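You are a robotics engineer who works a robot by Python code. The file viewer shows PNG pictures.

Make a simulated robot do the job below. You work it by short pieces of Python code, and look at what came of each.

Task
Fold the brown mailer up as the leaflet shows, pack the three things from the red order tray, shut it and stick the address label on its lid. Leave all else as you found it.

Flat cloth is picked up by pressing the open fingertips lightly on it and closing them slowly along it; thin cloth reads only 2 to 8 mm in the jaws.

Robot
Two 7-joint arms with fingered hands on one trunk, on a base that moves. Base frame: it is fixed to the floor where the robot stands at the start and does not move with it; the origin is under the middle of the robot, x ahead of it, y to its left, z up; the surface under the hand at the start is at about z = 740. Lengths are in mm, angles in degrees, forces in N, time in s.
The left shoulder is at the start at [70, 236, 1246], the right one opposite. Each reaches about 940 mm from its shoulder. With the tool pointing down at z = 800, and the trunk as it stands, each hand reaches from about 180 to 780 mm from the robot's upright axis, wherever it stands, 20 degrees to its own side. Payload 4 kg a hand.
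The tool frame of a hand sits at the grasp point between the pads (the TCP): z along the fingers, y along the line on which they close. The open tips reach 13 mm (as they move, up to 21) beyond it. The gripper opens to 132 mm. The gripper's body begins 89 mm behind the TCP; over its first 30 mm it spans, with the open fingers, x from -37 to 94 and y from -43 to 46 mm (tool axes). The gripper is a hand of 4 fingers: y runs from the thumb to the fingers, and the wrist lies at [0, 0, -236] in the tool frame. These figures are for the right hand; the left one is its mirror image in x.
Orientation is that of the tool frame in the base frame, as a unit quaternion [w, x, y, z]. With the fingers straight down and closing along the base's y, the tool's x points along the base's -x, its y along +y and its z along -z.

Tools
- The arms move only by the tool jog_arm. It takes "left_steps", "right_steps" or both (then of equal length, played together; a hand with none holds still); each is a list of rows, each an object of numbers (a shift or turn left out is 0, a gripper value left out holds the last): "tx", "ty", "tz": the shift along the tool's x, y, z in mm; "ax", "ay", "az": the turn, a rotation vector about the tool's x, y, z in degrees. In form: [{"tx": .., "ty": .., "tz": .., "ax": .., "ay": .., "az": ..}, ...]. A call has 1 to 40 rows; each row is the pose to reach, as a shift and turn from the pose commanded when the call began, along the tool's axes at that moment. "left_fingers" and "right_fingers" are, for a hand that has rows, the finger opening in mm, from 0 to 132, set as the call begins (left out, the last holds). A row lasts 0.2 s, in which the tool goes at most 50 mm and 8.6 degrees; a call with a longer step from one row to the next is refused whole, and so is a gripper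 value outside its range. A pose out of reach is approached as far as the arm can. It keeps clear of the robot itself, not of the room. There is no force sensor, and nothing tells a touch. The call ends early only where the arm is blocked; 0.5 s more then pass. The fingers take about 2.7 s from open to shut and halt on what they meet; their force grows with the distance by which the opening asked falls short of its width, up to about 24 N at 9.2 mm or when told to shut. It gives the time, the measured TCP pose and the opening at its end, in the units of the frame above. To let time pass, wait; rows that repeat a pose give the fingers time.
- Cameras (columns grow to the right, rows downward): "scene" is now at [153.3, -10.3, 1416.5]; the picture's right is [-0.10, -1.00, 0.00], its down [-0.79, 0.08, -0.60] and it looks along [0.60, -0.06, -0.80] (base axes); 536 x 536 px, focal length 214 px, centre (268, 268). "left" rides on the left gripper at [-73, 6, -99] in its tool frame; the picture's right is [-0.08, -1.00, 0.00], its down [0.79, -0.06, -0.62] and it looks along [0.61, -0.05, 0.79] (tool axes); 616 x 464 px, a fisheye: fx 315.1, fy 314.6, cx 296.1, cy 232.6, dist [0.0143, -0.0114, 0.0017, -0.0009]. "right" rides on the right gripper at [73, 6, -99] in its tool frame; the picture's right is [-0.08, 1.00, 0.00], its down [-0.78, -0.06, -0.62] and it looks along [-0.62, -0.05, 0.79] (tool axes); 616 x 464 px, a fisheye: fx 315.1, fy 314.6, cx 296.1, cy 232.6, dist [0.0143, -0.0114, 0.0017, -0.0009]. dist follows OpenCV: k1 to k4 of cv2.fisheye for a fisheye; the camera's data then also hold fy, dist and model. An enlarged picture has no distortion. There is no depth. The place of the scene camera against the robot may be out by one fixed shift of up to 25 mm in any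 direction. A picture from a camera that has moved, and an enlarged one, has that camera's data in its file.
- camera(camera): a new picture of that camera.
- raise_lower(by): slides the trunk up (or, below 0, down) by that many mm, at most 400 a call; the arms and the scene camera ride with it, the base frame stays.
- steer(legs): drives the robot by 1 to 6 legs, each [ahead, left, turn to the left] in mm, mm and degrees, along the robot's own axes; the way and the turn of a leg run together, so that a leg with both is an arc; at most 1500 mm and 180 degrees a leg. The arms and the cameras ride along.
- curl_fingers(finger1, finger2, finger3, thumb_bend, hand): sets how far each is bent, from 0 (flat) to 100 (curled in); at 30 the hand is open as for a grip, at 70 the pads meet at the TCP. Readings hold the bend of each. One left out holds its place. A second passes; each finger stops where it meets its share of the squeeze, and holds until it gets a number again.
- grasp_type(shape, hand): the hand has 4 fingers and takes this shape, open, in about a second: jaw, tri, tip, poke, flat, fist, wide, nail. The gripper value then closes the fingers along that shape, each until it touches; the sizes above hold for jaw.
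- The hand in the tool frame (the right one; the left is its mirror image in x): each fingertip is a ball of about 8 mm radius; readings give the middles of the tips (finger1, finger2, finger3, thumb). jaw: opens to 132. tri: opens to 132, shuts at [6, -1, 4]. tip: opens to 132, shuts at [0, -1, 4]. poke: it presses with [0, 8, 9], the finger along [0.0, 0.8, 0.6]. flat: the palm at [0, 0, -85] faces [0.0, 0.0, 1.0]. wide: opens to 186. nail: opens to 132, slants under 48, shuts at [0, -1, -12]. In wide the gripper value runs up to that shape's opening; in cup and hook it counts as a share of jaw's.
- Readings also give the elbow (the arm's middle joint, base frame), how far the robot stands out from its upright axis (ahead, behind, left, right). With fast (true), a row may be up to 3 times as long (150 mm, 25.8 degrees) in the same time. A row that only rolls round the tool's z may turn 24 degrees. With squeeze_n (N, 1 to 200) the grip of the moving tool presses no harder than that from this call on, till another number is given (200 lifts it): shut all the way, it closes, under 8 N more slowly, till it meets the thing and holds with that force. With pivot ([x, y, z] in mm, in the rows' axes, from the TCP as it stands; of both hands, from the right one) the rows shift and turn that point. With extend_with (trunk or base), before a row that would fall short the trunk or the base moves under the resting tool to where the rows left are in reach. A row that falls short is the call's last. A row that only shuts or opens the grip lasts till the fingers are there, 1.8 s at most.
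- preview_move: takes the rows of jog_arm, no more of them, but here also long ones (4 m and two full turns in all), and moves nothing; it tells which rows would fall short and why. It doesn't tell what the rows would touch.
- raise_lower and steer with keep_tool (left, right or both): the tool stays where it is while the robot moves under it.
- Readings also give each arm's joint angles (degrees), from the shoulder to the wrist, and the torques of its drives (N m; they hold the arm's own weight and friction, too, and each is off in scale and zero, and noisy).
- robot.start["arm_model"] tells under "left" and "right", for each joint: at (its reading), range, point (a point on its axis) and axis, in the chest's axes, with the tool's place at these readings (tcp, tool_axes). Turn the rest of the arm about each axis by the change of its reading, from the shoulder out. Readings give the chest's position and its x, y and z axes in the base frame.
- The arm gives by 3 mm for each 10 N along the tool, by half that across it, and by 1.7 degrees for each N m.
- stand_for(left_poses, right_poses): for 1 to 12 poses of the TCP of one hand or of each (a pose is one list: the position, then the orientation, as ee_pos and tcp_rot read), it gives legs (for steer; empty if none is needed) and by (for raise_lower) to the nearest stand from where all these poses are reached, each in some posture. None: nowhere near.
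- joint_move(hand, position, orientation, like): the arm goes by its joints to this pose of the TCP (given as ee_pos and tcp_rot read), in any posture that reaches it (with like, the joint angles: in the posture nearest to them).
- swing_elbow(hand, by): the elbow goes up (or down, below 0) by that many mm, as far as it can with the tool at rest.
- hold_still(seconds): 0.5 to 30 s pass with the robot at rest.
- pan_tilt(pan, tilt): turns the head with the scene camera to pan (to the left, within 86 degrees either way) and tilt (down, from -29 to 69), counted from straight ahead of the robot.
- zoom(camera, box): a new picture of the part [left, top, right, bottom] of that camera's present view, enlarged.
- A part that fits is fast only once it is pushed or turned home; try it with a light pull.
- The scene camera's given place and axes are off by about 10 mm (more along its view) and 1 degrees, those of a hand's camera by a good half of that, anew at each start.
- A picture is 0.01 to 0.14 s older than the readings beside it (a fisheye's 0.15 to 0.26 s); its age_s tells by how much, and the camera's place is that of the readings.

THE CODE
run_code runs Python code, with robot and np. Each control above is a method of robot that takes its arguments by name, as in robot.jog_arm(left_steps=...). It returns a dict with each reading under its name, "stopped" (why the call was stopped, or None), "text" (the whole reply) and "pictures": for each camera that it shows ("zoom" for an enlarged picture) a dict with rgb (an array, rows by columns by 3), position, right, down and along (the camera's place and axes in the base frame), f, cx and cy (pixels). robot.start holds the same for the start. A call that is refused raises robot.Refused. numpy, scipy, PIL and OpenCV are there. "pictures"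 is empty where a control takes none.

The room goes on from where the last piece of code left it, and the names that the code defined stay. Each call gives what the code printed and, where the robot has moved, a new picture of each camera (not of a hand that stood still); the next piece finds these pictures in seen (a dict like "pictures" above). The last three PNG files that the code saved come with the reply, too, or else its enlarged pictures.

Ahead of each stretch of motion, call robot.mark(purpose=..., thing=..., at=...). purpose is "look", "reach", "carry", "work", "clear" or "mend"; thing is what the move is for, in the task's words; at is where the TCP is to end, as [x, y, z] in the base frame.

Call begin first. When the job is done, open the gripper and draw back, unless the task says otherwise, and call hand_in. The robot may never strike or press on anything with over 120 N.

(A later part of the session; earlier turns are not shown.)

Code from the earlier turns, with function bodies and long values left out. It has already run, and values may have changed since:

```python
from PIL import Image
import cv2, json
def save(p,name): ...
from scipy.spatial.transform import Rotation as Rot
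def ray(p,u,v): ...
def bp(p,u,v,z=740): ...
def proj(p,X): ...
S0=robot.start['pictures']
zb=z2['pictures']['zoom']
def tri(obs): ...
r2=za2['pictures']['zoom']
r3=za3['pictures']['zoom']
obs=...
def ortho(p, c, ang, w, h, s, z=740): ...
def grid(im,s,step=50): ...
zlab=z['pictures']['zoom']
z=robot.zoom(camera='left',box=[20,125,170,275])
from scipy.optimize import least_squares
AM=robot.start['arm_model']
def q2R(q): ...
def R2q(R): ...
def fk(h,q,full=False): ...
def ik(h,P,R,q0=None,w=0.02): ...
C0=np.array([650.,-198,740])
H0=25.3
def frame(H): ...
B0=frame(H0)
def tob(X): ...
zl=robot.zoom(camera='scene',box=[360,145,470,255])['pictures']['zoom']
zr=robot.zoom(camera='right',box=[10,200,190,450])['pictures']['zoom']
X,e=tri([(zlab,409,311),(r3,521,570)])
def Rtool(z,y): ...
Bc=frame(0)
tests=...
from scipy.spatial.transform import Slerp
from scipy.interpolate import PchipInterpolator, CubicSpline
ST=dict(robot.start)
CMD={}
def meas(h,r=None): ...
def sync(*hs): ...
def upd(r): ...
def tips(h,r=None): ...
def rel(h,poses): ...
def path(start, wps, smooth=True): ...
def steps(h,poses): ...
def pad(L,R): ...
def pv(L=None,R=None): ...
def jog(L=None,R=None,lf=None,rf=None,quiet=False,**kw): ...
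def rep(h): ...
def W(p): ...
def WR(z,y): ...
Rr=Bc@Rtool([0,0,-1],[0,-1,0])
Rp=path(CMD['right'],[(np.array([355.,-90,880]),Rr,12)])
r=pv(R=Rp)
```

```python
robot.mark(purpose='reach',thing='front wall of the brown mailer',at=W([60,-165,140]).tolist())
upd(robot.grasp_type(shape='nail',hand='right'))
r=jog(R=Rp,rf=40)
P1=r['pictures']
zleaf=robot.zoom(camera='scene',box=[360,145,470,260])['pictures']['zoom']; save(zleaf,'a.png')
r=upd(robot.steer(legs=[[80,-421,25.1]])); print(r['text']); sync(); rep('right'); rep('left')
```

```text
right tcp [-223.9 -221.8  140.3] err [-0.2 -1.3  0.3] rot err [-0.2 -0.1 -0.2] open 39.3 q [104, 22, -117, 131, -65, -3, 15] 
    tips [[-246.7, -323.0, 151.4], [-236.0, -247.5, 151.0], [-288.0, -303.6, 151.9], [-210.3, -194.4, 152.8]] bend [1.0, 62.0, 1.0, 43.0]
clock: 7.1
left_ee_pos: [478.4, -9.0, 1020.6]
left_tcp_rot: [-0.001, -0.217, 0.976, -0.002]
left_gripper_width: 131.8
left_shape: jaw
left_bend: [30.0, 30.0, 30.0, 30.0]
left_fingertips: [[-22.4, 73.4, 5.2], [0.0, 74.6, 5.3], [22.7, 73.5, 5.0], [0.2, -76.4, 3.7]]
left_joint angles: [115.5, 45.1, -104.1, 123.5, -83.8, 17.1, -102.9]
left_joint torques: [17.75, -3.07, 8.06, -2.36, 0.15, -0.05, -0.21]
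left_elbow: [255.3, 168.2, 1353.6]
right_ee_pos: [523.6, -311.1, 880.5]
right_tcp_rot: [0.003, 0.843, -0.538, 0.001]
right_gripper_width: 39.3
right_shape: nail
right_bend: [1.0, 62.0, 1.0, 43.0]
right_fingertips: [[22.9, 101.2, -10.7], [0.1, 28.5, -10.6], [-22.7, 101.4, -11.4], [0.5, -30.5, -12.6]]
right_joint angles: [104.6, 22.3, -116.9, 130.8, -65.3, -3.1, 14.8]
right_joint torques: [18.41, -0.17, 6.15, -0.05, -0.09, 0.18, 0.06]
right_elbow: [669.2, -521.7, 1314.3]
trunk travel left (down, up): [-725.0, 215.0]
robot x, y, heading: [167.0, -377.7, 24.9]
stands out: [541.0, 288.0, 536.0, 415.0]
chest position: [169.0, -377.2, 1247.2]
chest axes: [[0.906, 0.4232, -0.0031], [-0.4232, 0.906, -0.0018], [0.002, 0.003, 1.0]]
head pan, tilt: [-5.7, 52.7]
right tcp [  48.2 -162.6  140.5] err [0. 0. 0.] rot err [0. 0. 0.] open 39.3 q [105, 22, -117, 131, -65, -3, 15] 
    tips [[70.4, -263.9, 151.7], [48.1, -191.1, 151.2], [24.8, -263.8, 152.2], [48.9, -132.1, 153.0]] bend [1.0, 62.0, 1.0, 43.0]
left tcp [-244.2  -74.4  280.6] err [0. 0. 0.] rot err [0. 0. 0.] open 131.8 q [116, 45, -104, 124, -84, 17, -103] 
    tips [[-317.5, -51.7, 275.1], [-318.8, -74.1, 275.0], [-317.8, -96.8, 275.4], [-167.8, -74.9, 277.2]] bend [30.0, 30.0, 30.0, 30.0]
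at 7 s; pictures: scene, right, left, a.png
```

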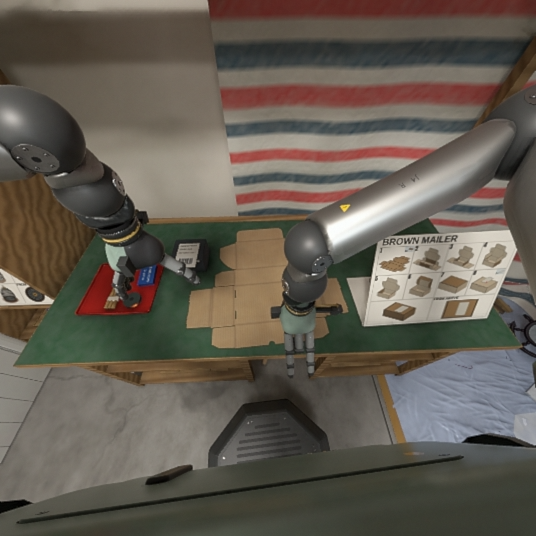

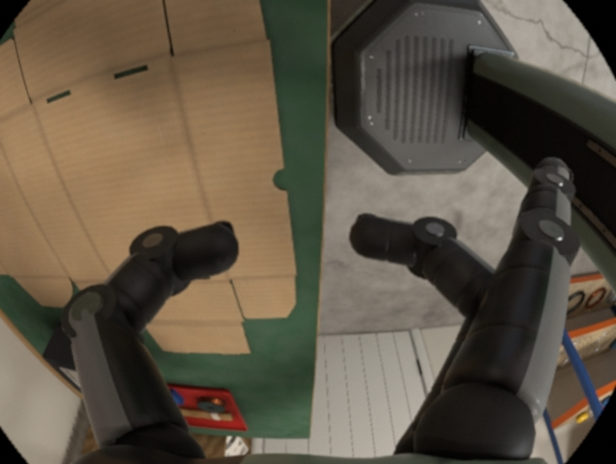

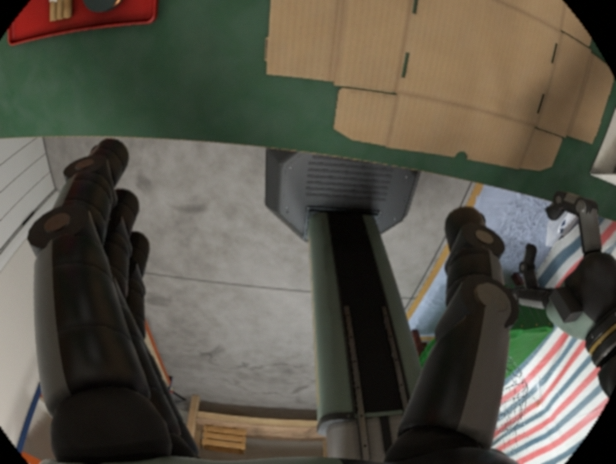

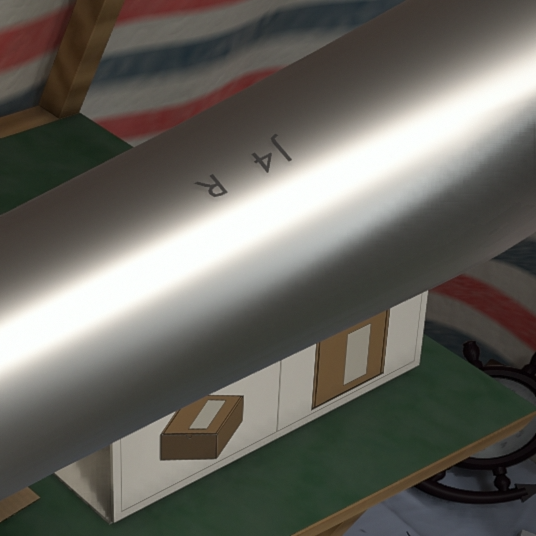

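```python
S1=dict(seen)
def zoom(cam,box,name=None,scale=1,rot=0):
    p=robot.zoom(camera=cam,box=[int(b) for b in box])['pictures']['zoom']
    if name:
        im=Image.fromarray(p['rgb'])
        if scale!=1: im=im.resize((int(im.width*scale),int(im.height*scale)),Image.LANCZOS)
        if rot: im=im.rotate(rot)
        im.save(name)
    return p
zoom('scene',[360,232,450,328],'a.png',2)
zoom('scene',[430,228,520,324],'b.png',2)
zn=zoom('right',[120,100,470,400],'c.png',2)
```

```text
at 7 s; pictures: a.png, b.png, c.png
```

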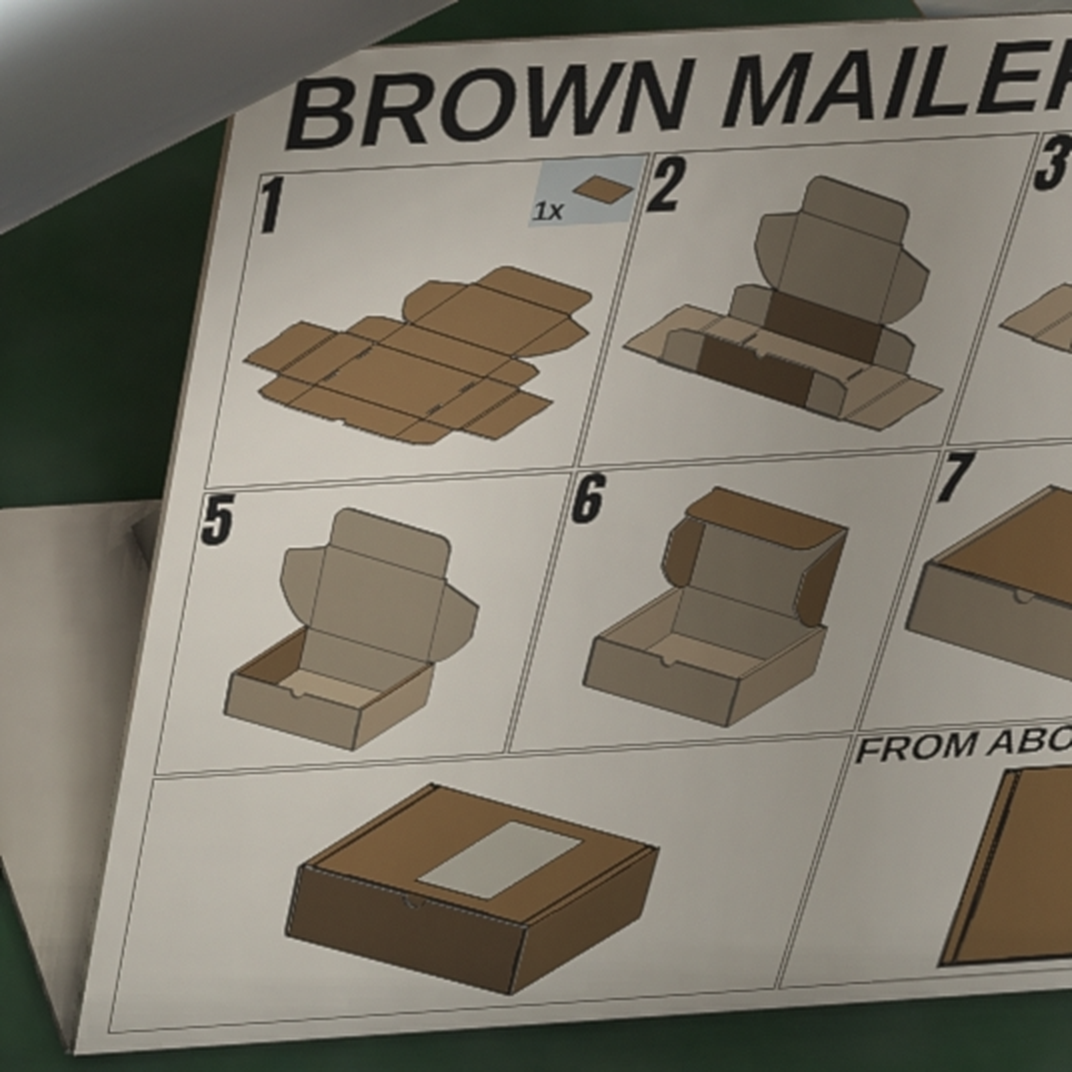

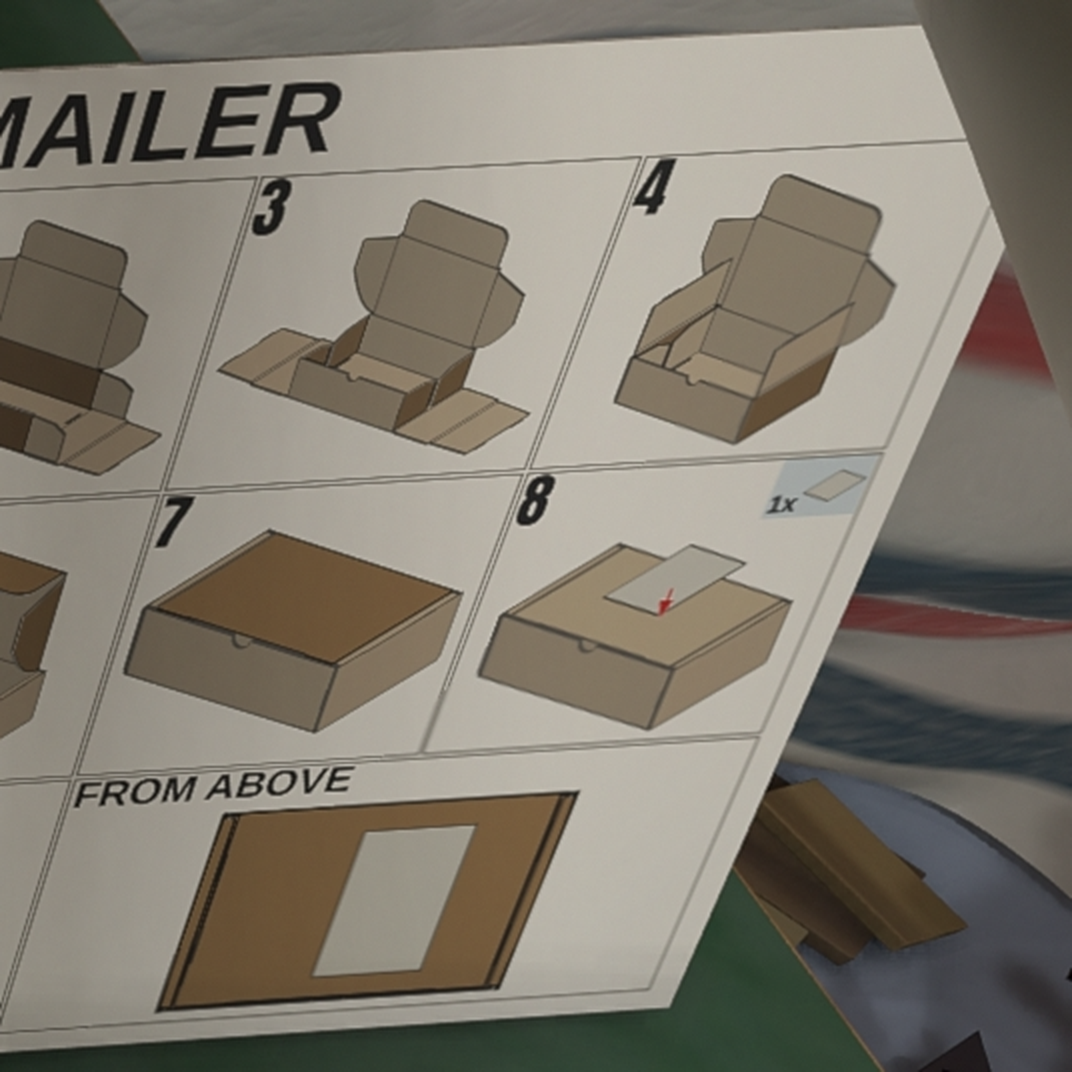

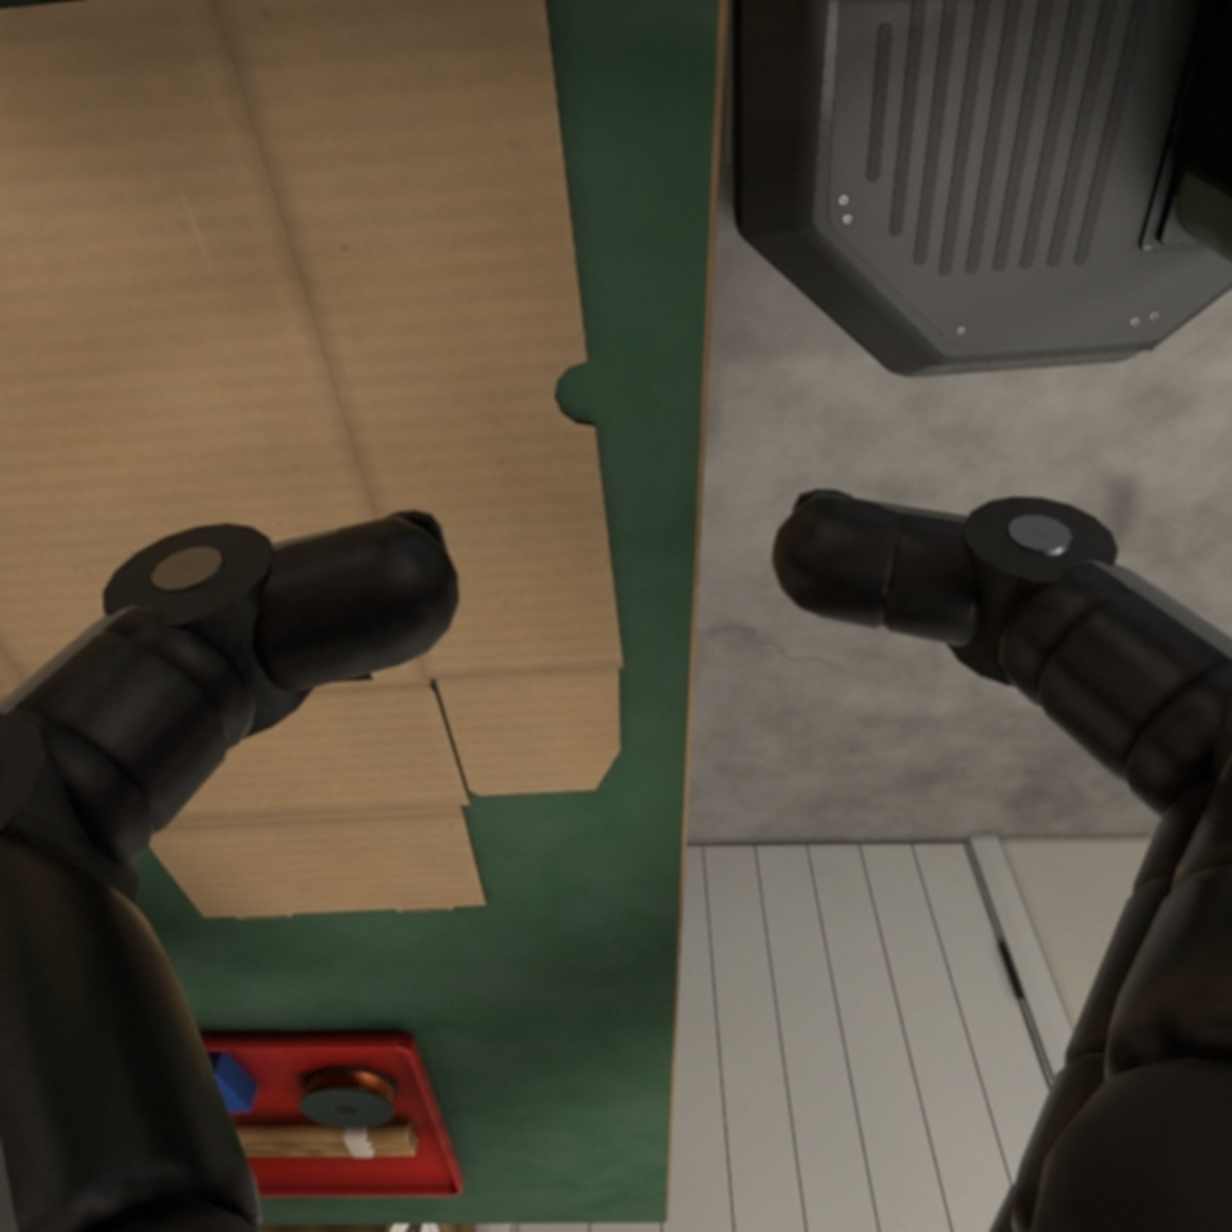

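```python
def camR(p): return np.stack([p['right'],p['down'],p['along']],1)
MNT={'right':(np.array([73,6,-99.]),),'left':(np.array([-73,6,-99.]),)}
def tag(p,cam,Rm):
    p=dict(p); p['cam']=cam; p['Rm']=np.array(Rm); return p
Rr0=q2R(robot.start['right_tcp_rot']); Rl0=q2R(robot.start['left_tcp_rot'])
print('zoom axes vs cam',camR(r2).round(2),camR(S0['right']).round(2))
Rcam_tool={'right':Rr0.T@camR(S0['right']),'left':Rl0.T@camR(S0['left'])}
def RmOf(cam,pfull): return camR(pfull)@Rcam_tool[cam].T if cam!='scene' else camR(pfull)
views=[tag(zb,'scene',RmOf('scene',S0['scene'])),tag(r2,'right',RmOf('right',S0['right'])),tag(r3,'right',RmOf('right',S0['right'])),tag(S0['right'],'right',RmOf('right',S0['right'])),tag(S0['left'],'left',RmOf('left',S0['left'])),
 tag(P1['right'],'right',RmOf('right',P1['right'])),tag(S1['right'],'right',RmOf('right',S1['right'])),tag(S1['left'],'left',RmOf('left',S1['left'])),tag(zn,'right',RmOf('right',S1['right']))]
for cam,box in [('scene',[180,220,290,355]),('scene',[255,220,360,355]),('right',[0,0,300,200]),('left',[250,0,450,180]),('left',[430,0,616,190])]:
    views.append(tag(zoom(cam,box),cam,RmOf(cam,S1[cam])))
ZT=743.
def chan(im):
    f=im.astype(np.float32); return (f[...,0]-f[...,1])/(f[...,0]+f[...,1]+20)
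s=0.5;N=1600
def orth(p): return ortho(p,[652,-200],25.3,N,N,s,ZT)
T=orth(zb)
def opt2w(j,i):
    a=np.radians(25.3); f=np.array([np.cos(a),np.sin(a)]); r=np.array([np.sin(a),-np.cos(a)])
    return np.r_[np.array([652,-200])+(j-N/2)*s*r+(N/2-i)*s*f,ZT]
g=cv2.GaussianBlur(chan(T),(0,0),1.5)
mask=np.zeros((N,N),np.uint8); mask[40:1130,235:1365]=255; mask[640:850,1190:]=0; mask[1120:,:]=0; mask[:540,:420]=0
cs=cv2.goodFeaturesToTrack(g,60,0.03,24,mask=mask,blockSize=9)[:,0]
print(len(cs))
obs=[]; Tc=chan(T); ims=[]
for vi,p in enumerate(views):
    O=orth(p); Oc=chan(O); n=0; offs=[]
    for k,(j,i) in enumerate(cs):
        j,i=int(j),int(i); a=24;b=36
        if i-a-b<0: continue
        pt=Tc[i-a:i+a+1,j-a:j+a+1]; sr=Oc[i-a-b:i+a+b+1,j-a-b:j+a+b+1]
        if (O[i-a-b:i+a+b+1,j-a-b:j+a+b+1].sum(2)==0).mean()>0.05: continue
        m=cv2.matchTemplate(sr,pt,cv2.TM_CCOEFF_NORMED); _,mx,_,(x,y)=cv2.minMaxLoc(m)
        if mx<0.88 or x in(0,2*b) or y in(0,2*b): continue
        dx=0.5*(m[y,x-1]-m[y,x+1])/(m[y,x-1]-2*m[y,x]+m[y,x+1]); dy=0.5*(m[y-1,x]-m[y+1,x])/(m[y-1,x]-2*m[y,x]+m[y+1,x])
        X=opt2w(j+x-b+dx,i+y-b+dy); obs.append((vi,k,*proj(p,X)[0])); n+=1; offs.append(((x-b)*s,(b-y)*s))
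    print(vi,p['cam'],n,np.median(offs,0) if offs else None)
Tv=T.copy()
for k,(j,i) in enumerate(cs): cv2.circle(Tv,(int(j),int(i)),5,(255,0,0),1); cv2.putText(Tv,str(k),(int(j)+5,int(i)),0,0.5,(255,255,0),1)
Image.fromarray(Tv[:1250,200:1400]).save('a.png')
```

```text
zoom axes vs cam [[ 0.08  0.79  0.61]
 [ 1.   -0.06 -0.05]
 [ 0.    0.62 -0.79]] [[ 0.08  0.79  0.61]
 [ 1.   -0.06 -0.05]
 [ 0.    0.62 -0.79]]
Traceback (most recent call last):
  File "code11", line 11, in <module>
    tag(P1['right'],'right',RmOf('right',P1['right'])),tag(S1['right'],'right',RmOf('right',S1['right'])),tag(S1['left'],'left',RmOf('left',S1['left'])),tag(zn,'right',RmOf('right',S1['right']))]
        ~~^^^^^^^^^
KeyError: 'right'
at 7 s; pictures: none, as the robot has not moved
```

```python
print(P1.keys())
views=[tag(zb,'scene',RmOf('scene',S0['scene'])),tag(r2,'right',RmOf('right',S0['right'])),tag(r3,'right',RmOf('right',S0['right'])),tag(S0['right'],'right',RmOf('right',S0['right'])),tag(S0['left'],'left',RmOf('left',S0['left'])),
 tag(S1['right'],'right',RmOf('right',S1['right'])),tag(S1['left'],'left',RmOf('left',S1['left'])),tag(zn,'right',RmOf('right',S1['right']))]
for cam,box in [('scene',[180,220,290,355]),('scene',[255,220,360,355]),('right',[0,0,300,200]),('left',[250,0,450,180]),('left',[430,0,616,190])]:
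    views.append(tag(zoom(cam,box),cam,RmOf(cam,S1[cam])))
ZT=743.
def chan(im):
    f=im.astype(np.float32); return (f[...,0]-f[...,1])/(f[...,0]+f[...,1]+20)
s=0.5;N=1600
def orth(p): return ortho(p,[652,-200],25.3,N,N,s,ZT)
T=orth(zb)
def opt2w(j,i):
    a=np.radians(25.3); f=np.array([np.cos(a),np.sin(a)]); r=np.array([np.sin(a),-np.cos(a)])
    return np.r_[np.array([652,-200])+(j-N/2)*s*r+(N/2-i)*s*f,ZT]
g=cv2.GaussianBlur(chan(T),(0,0),1.5)
mask=np.zeros((N,N),np.uint8); mask[40:1130,235:1365]=255; mask[540:850,1190:]=0; mask[1120:,:]=0; mask[:540,:420]=0
cs=cv2.goodFeaturesToTrack(g,60,0.03,24,mask=mask,blockSize=9)[:,0]
print(len(cs))
Tc=chan(T)
def match(vi,p,thr=0.88):
    O=orth(p); Oc=chan(O); out=[]; offs=[]
    for k,(j,i) in enumerate(cs):
        j,i=int(j),int(i); a=24;b=36
        if i-a-b<0: continue
        pt=Tc[i-a:i+a+1,j-a:j+a+1]; sr=Oc[i-a-b:i+a+b+1,j-a-b:j+a+b+1]
        if (O[i-a-b:i+a+b+1,j-a-b:j+a+b+1].sum(2)==0).mean()>0.05: continue
        m=cv2.matchTemplate(sr,pt,cv2.TM_CCOEFF_NORMED); _,mx,_,(x,y)=cv2.minMaxLoc(m)
        if mx<thr or x in(0,2*b) or y in(0,2*b): continue
        dx=0.5*(m[y,x-1]-m[y,x+1])/(m[y,x-1]-2*m[y,x]+m[y,x+1]); dy=0.5*(m[y-1,x]-m[y+1,x])/(m[y-1,x]-2*m[y,x]+m[y+1,x])
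        X=opt2w(j+x-b+dx,i+y-b+dy); out.append((vi,k,*proj(p,X)[0])); offs.append(((x-b)*s,(b-y)*s))
    print(vi,p['cam'],len(out),np.median(offs,0) if offs else None); return out
obs=[]
for vi,p in enumerate(views): obs+=match(vi,p)
Tv=T.copy()
for k,(j,i) in enumerate(cs): cv2.circle(Tv,(int(j),int(i)),5,(255,0,0),1); cv2.putText(Tv,str(k),(int(j)+5,int(i)),0,0.5,(255,255,0),1)
Image.fromarray(Tv[:1250,200:1400]).save('a.png')
```

```text
dict_keys([])
47
0 scene 44 [0. 0.]
1 right 9 [-2.5  2.5]
2 right 15 [-4.  5.]
3 right 30 [-1.5   3.75]
4 left 9 [-6.5 11. ]
5 right 20 [-5.    4.25]
6 left 17 [-6.   4.5]
7 right 12 [-7.25  4.25]
8 scene 26 [ 2. -1.]
9 scene 9 [-1.  -1.5]
10 right 7 [-5.   1.5]
11 left 11 [-5.5  5. ]
12 left 23 [-5.5  4.5]
at 7 s; pictures: a.png
```

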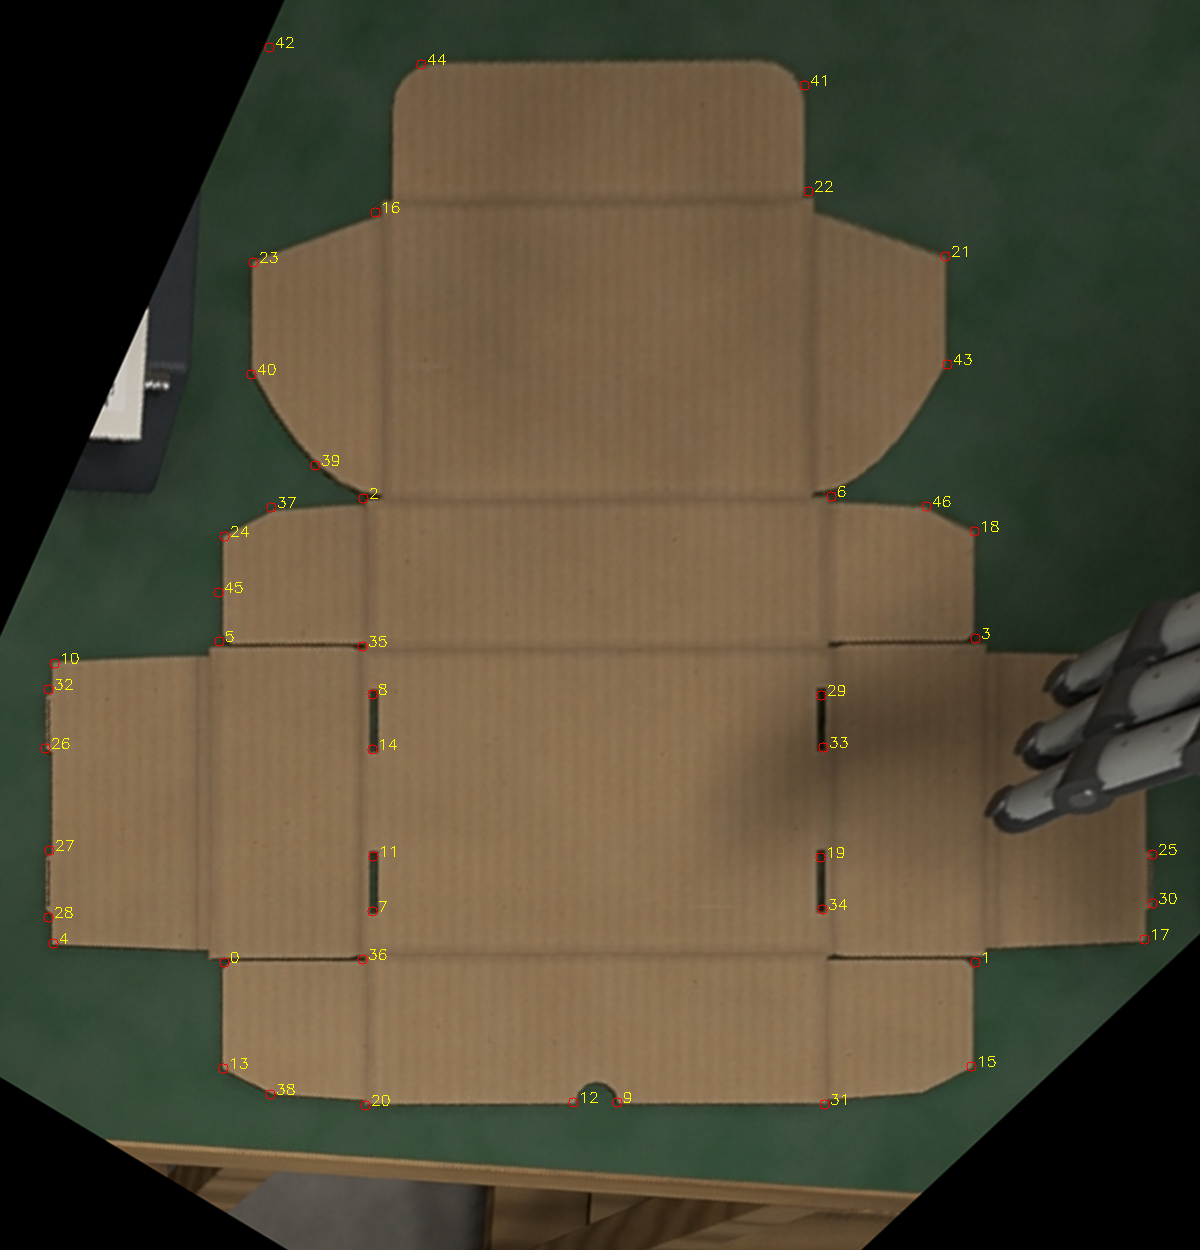

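```python
CAL={c:np.zeros(6) for c in ('scene','left','right')}
def corr(p,cal=None):
    c=(cal or CAL)[p['cam']]; q=dict(p); Rm=p['Rm']
    q['position']=np.array(p['position'])+Rm@c[:3]; dR=Rot.from_rotvec(Rm@np.radians(c[3:])).as_matrix()
    for k in ('right','down','along'): q[k]=dR@np.array(p[k])
    return q
bad={42,45,39}
ob=[o for o in obs if o[1] not in bad]
X0=np.array([opt2w(int(j),int(i)) for j,i in cs])
extra=[]   # (view, world point, u, v, sigma mm)
def unpack(x): return {'scene':x[0:6],'left':x[6:12],'right':x[12:18]},x[18],x[19:].reshape(-1,2)
def res(x,ret=False):
    cal,z,XY=unpack(x); X=np.c_[XY,np.full(len(XY),z)]; out=[]; per=[]
    for vi,p in enumerate(views):
        o=np.array([a for a in ob if a[0]==vi])
        if not len(o): continue
        q=corr(p,cal); k=o[:,1].astype(int); e=proj(q,X[k])-o[:,2:]
        d=np.linalg.norm(X[k]-q['position'],axis=1); e=e*(d/p['f'])[:,None]; out.append(e.ravel()/0.5); per.append((vi,np.sqrt((e**2).sum(1).mean()).round(2)))
    for p,Xw,u,v,sg in extra:
        q=corr(p,cal); e=(proj(q,Xw)[0]-[u,v])*np.linalg.norm(Xw-q['position'])/p['f']; out.append(e/sg); per.append(('x',p['cam'],e.round(1)))
    out+=[cal['scene']/[15,15,15,1,1,1],cal['left']/[4,4,4,.5,.5,.5],cal['right']/[4,4,4,.5,.5,.5],[(z-743)/5],(XY-X0[:,:2]).ravel()/50]
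    return per if ret else np.concatenate(out)
x0=np.r_[np.zeros(18),743,X0[:,:2].ravel()]
sol=least_squares(res,x0,loss='soft_l1'); cal,zB,XY=unpack(sol.x)
print({k:v.round(2) for k,v in cal.items()},zB); print(res(sol.x,True))
cov=np.linalg.inv(sol.jac.T@sol.jac); print(np.sqrt(np.diag(cov))[:21].round(2))
CAL.update(cal)
# check against fingertips
def mark_tips(p,hs=('left','right'),scale=1,r=None):
    im=cv2.resize(p['rgb'],None,fx=scale,fy=scale,interpolation=cv2.INTER_CUBIC); q=corr(p)
    for h in hs:
        for t in tips(h,r):
            d=t-q['position']
            if d@q['along']<10: continue
            n=d/np.linalg.norm(d); a=np.cross(n,[0.3,0.5,0.8]); a/=np.linalg.norm(a); b=np.cross(n,a)
            c=proj(q,[t+8*(a*np.cos(k)+b*np.sin(k)) for k in np.linspace(0,6.283,25)])
            cv2.polylines(im,[((c+.5)*scale-.5).round().astype(np.int32)],True,(0,255,255),1)
    return im
def zt_(cam,box):
    p=zoom(cam,box); return tag(p,cam,RmOf(cam,p))
Image.fromarray(mark_tips(tag(S1['right'],'right',RmOf('right',S1['right'])),scale=2)).save('a.png')
Image.fromarray(mark_tips(tag(S1['left'],'left',RmOf('left',S1['left'])),scale=2)).save('b.png')
Image.fromarray(mark_tips(zt_('scene',[105,200,330,390]),scale=2)).save('c.png')
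```

```text
{'scene': array([-0.72, -8.41, -1.  , -0.37, -0.06,  0.58]), 'left': array([ 2.6 , -5.21,  0.21,  0.05, -0.15,  0.43]), 'right': array([-0.03,  2.59,  0.46,  0.31,  0.22,  0.39])} 744.7447009491441
[(0, np.float64(0.73)), (1, np.float64(0.77)), (2, np.float64(0.53)), (3, np.float64(2.11)), (4, np.float64(3.36)), (5, np.float64(2.96)), (6, np.float64(0.84)), (7, np.float64(0.41)), (8, np.float64(0.38)), (9, np.float64(0.61)), (10, np.float64(1.33)), (11, np.float64(0.92)), (12, np.float64(1.66))]
[1.   1.76 2.02 0.06 0.07 0.04 0.66 0.47 2.51 0.06 0.08 0.04 0.23 0.2
 2.5  0.02 0.03 0.04 2.51 0.25 0.28]
at 7 s; pictures: a.png, b.png, c.png
```

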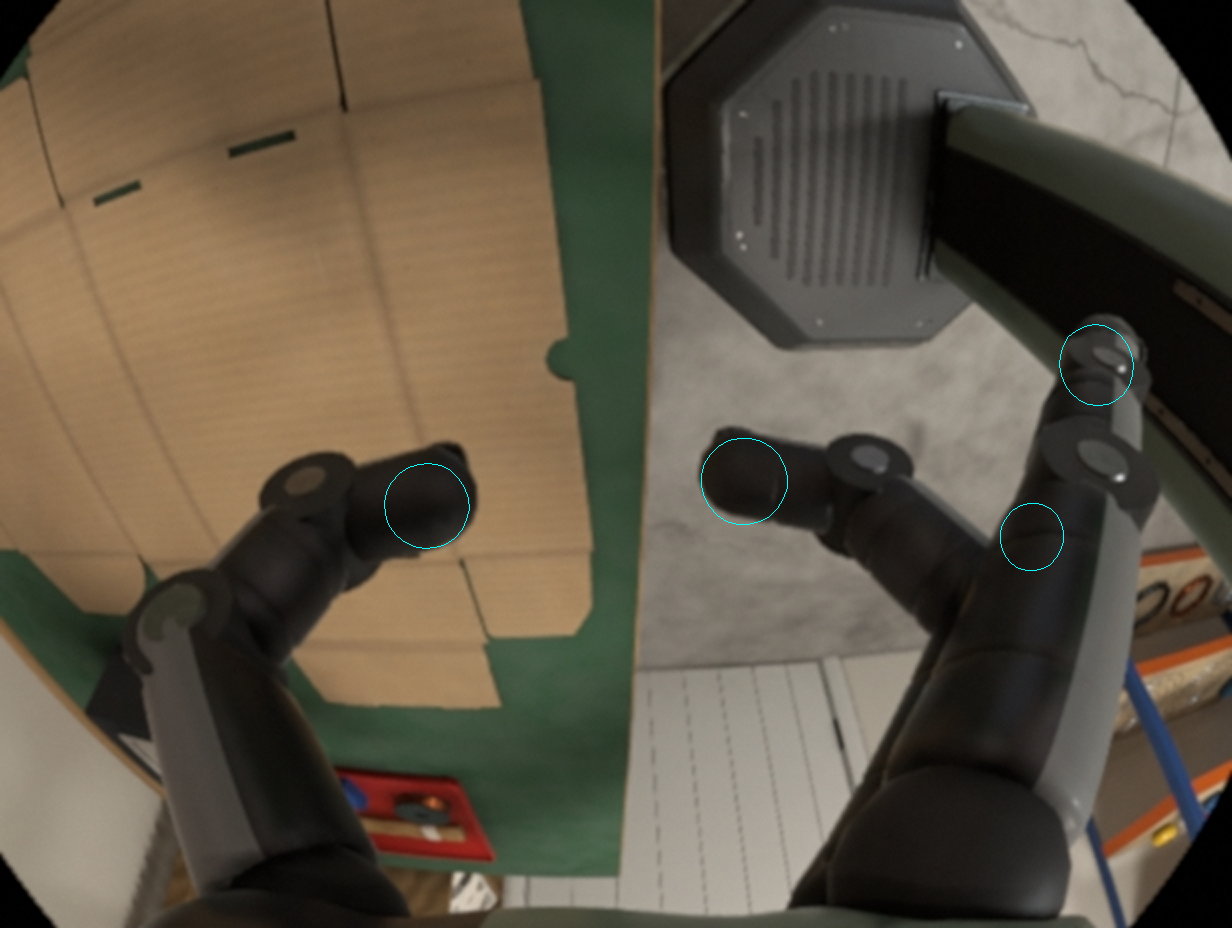

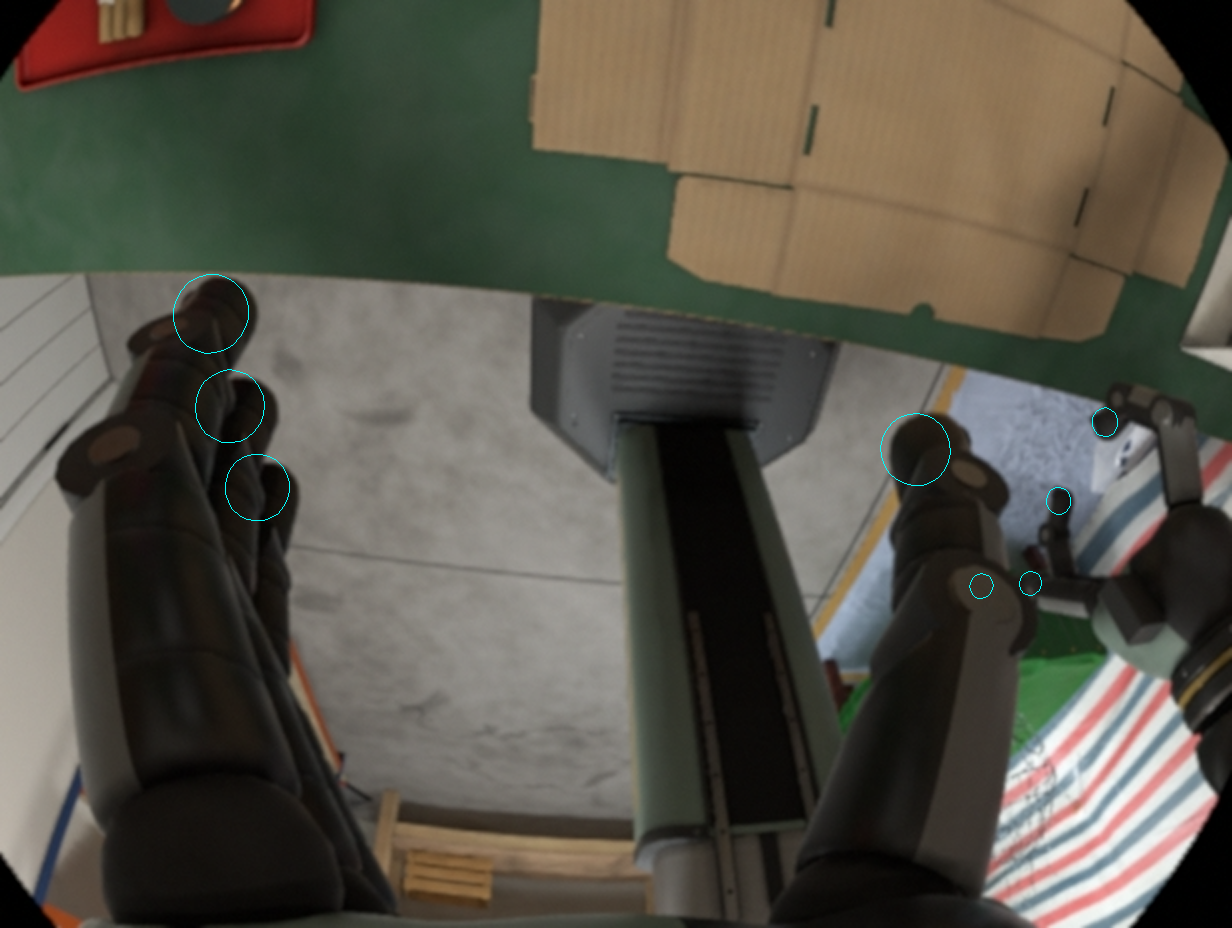

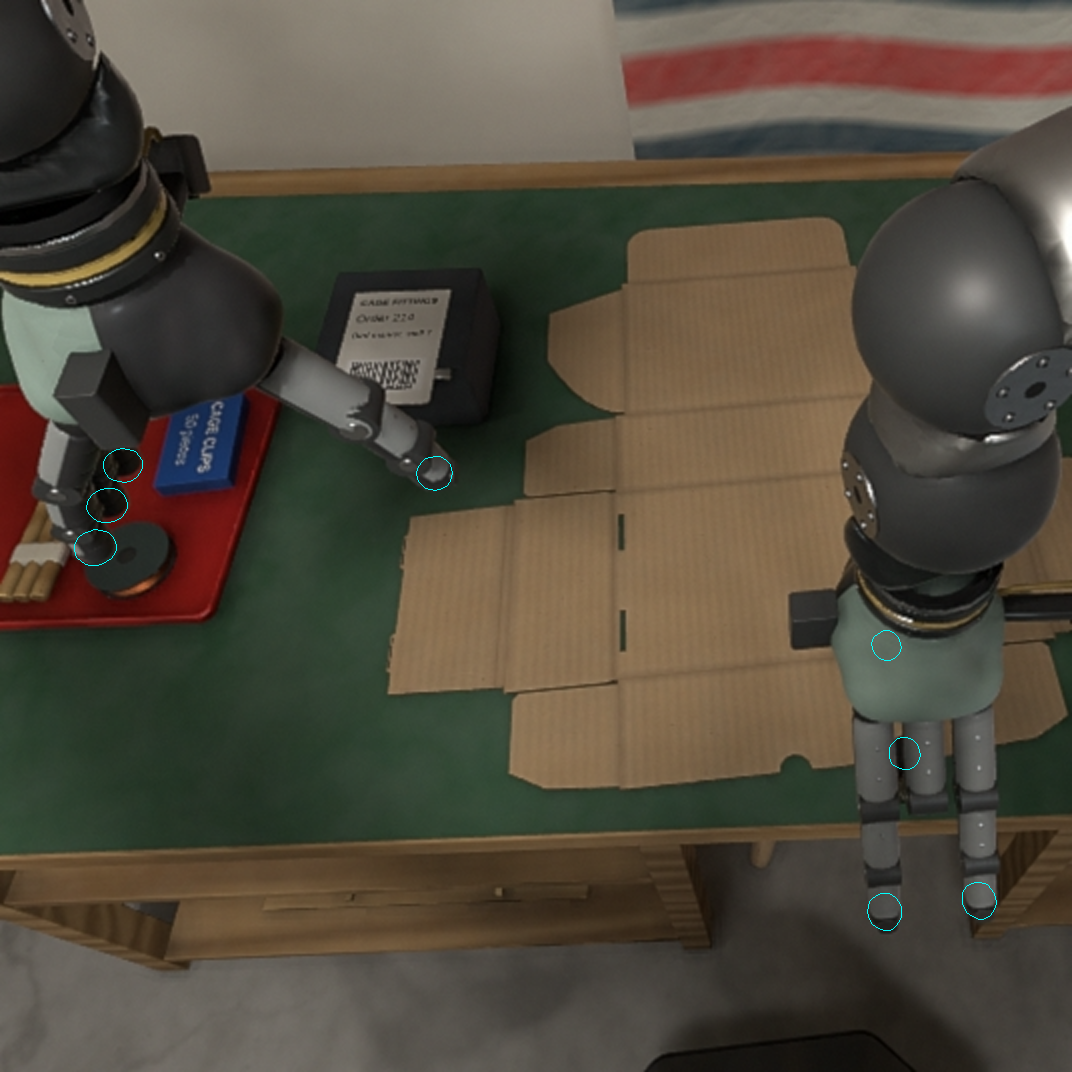

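```python
tr=tips('right'); tl=tips('left')
znT=tag(zn,'right',RmOf('right',S1['right'])); lT=tag(S1['left'],'left',RmOf('left',S1['left']))
extra=[(znT,tr[1],832/2-.25,553/2-.25,0.4),(znT,tr[3],390/2-.25,590/2-.25,0.5),(lT,tl[0],219/2,315/2,0.7),(lT,tl[1],241/2,411/2,0.7),(lT,tl[2],266/2,493/2,0.7),(lT,tl[3],926/2,451/2,0.7)]
sol=least_squares(res,sol.x,loss='soft_l1'); cal,zB,XY=unpack(sol.x); CAL.update(cal)
print({k:v.round(2) for k,v in cal.items()},zB); print(res(sol.x,True))
cov=np.linalg.inv(sol.jac.T@sol.jac); print(np.sqrt(np.diag(cov))[:21].round(2))
sl=XY[[8,14,11,7]].mean(0); sr=XY[[29,33,19,34]].mean(0); c=(sl+sr)/2; d=sl-sr; Hn=np.degrees(np.arctan2(d[1],d[0]))-90
print(c,Hn,np.linalg.norm(d))
C0=np.r_[c,zB-2.5]; H0=Hn; B0=frame(H0)
O=ortho(corr(views[0]),c,H0,1500,1500,0.4,zB)
Image.fromarray(grid(O,0.4,50)[:1200]).save('a.png')
O=ortho(corr(views[0]),(C0+B0@[0,250,0])[:2],H0,1200,800,0.4,zB); Image.fromarray(grid(O,0.4,50)).save('b.png')
for k in range(len(XY)): print(k,tob(np.r_[XY[k],zB])[:2].round(1),end='; ')
```

```text
{'scene': array([ -1.31, -10.15,  -2.75,  -0.4 ,  -0.02,   0.59]), 'left': array([ 1.46, -4.32, -1.25,  0.15, -0.04,  0.47]), 'right': array([-0.08,  2.55, -1.65,  0.29,  0.22,  0.41])} 746.6388795844956
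[(0, np.float64(0.78)), (1, np.float64(0.81)), (2, np.float64(0.55)), (3, np.float64(2.08)), (4, np.float64(3.21)), (5, np.float64(2.95)), (6, np.float64(0.88)), (7, np.float64(0.47)), (8, np.float64(0.4)), (9, np.float64(0.72)), (10, np.float64(1.31)), (11, np.float64(0.83)), (12, np.float64(1.76)), ('x', 'right', array([0.4, 0.3])), ('x', 'right', array([-0.7,  0.1])), ('x', 'left', array([-0.4, -0.2])), ('x', 'left', array([-1.3, -1.2])), ('x', 'left', array([-0.9, -1.8])), ('x', 'left', array([-3. , -0.8]))]
[1.04 0.98 0.58 0.07 0.07 0.04 0.55 0.46 0.65 0.06 0.07 0.04 0.22 0.2
 0.51 0.02 0.03 0.04 0.58 0.24 0.29]
[ 651.15068405 -197.31174998] 24.438311182263305 223.8930009073368
0 [-185.5  -80. ]; 1 [188.  -78.9]; 2 [-117.2  152.1]; 3 [186.9  82.3]; 4 [-271.5  -70.9]; 5 [-189.    80.3]; 6 [116.2 153.3]; 7 [-111.7  -54.7]; 8 [-112.4   54.8]; 9 [  11.6 -149.5]; 10 [-272.2   69.5]; 11 [-111.4  -26.2]; 12 [ -10.5 -149.6]; 13 [-185.7 -132.9]; 14 [-112.3   26.1]; 15 [ 186.5 -131.3]; 16 [-112.7  294.9]; 17 [272.5 -67.3]; 18 [186.3 134.8]; 19 [111.5 -26.2]; 20 [-113.5 -151.5]; 21 [170.9 272.5]; 22 [101.1 306.8]; 23 [-173.5  270.2]; 24 [-186.9  132.8]; 25 [275.5 -25.4]; 26 [-276.2   27.2]; 27 [-273.8  -24.1]; 28 [-274.1  -57.6]; 29 [111.1  53.6]; 30 [275.9 -50. ]; 31 [ 114.3 -150.3]; 32 [-274.9   56.4]; 33 [112.3  27.7]; 34 [112.9 -55.1]; 35 [-117.5   77.8]; 36 [-116.2  -78.8]; 37 [-164.8  146.5]; 38 [-161.4 -146.1]; 39 [-142.2  165. ]; 40 [-174.1  213.7]; 41 [ 99.3 357.6]; 42 [-168.3  373.6]; 43 [172.4 217.8]; 44 [-90.8 368.3]; 45 [-189.7  100.8]; 46 [161.6 147.6];
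at 7 s; pictures: a.png, b.png
```

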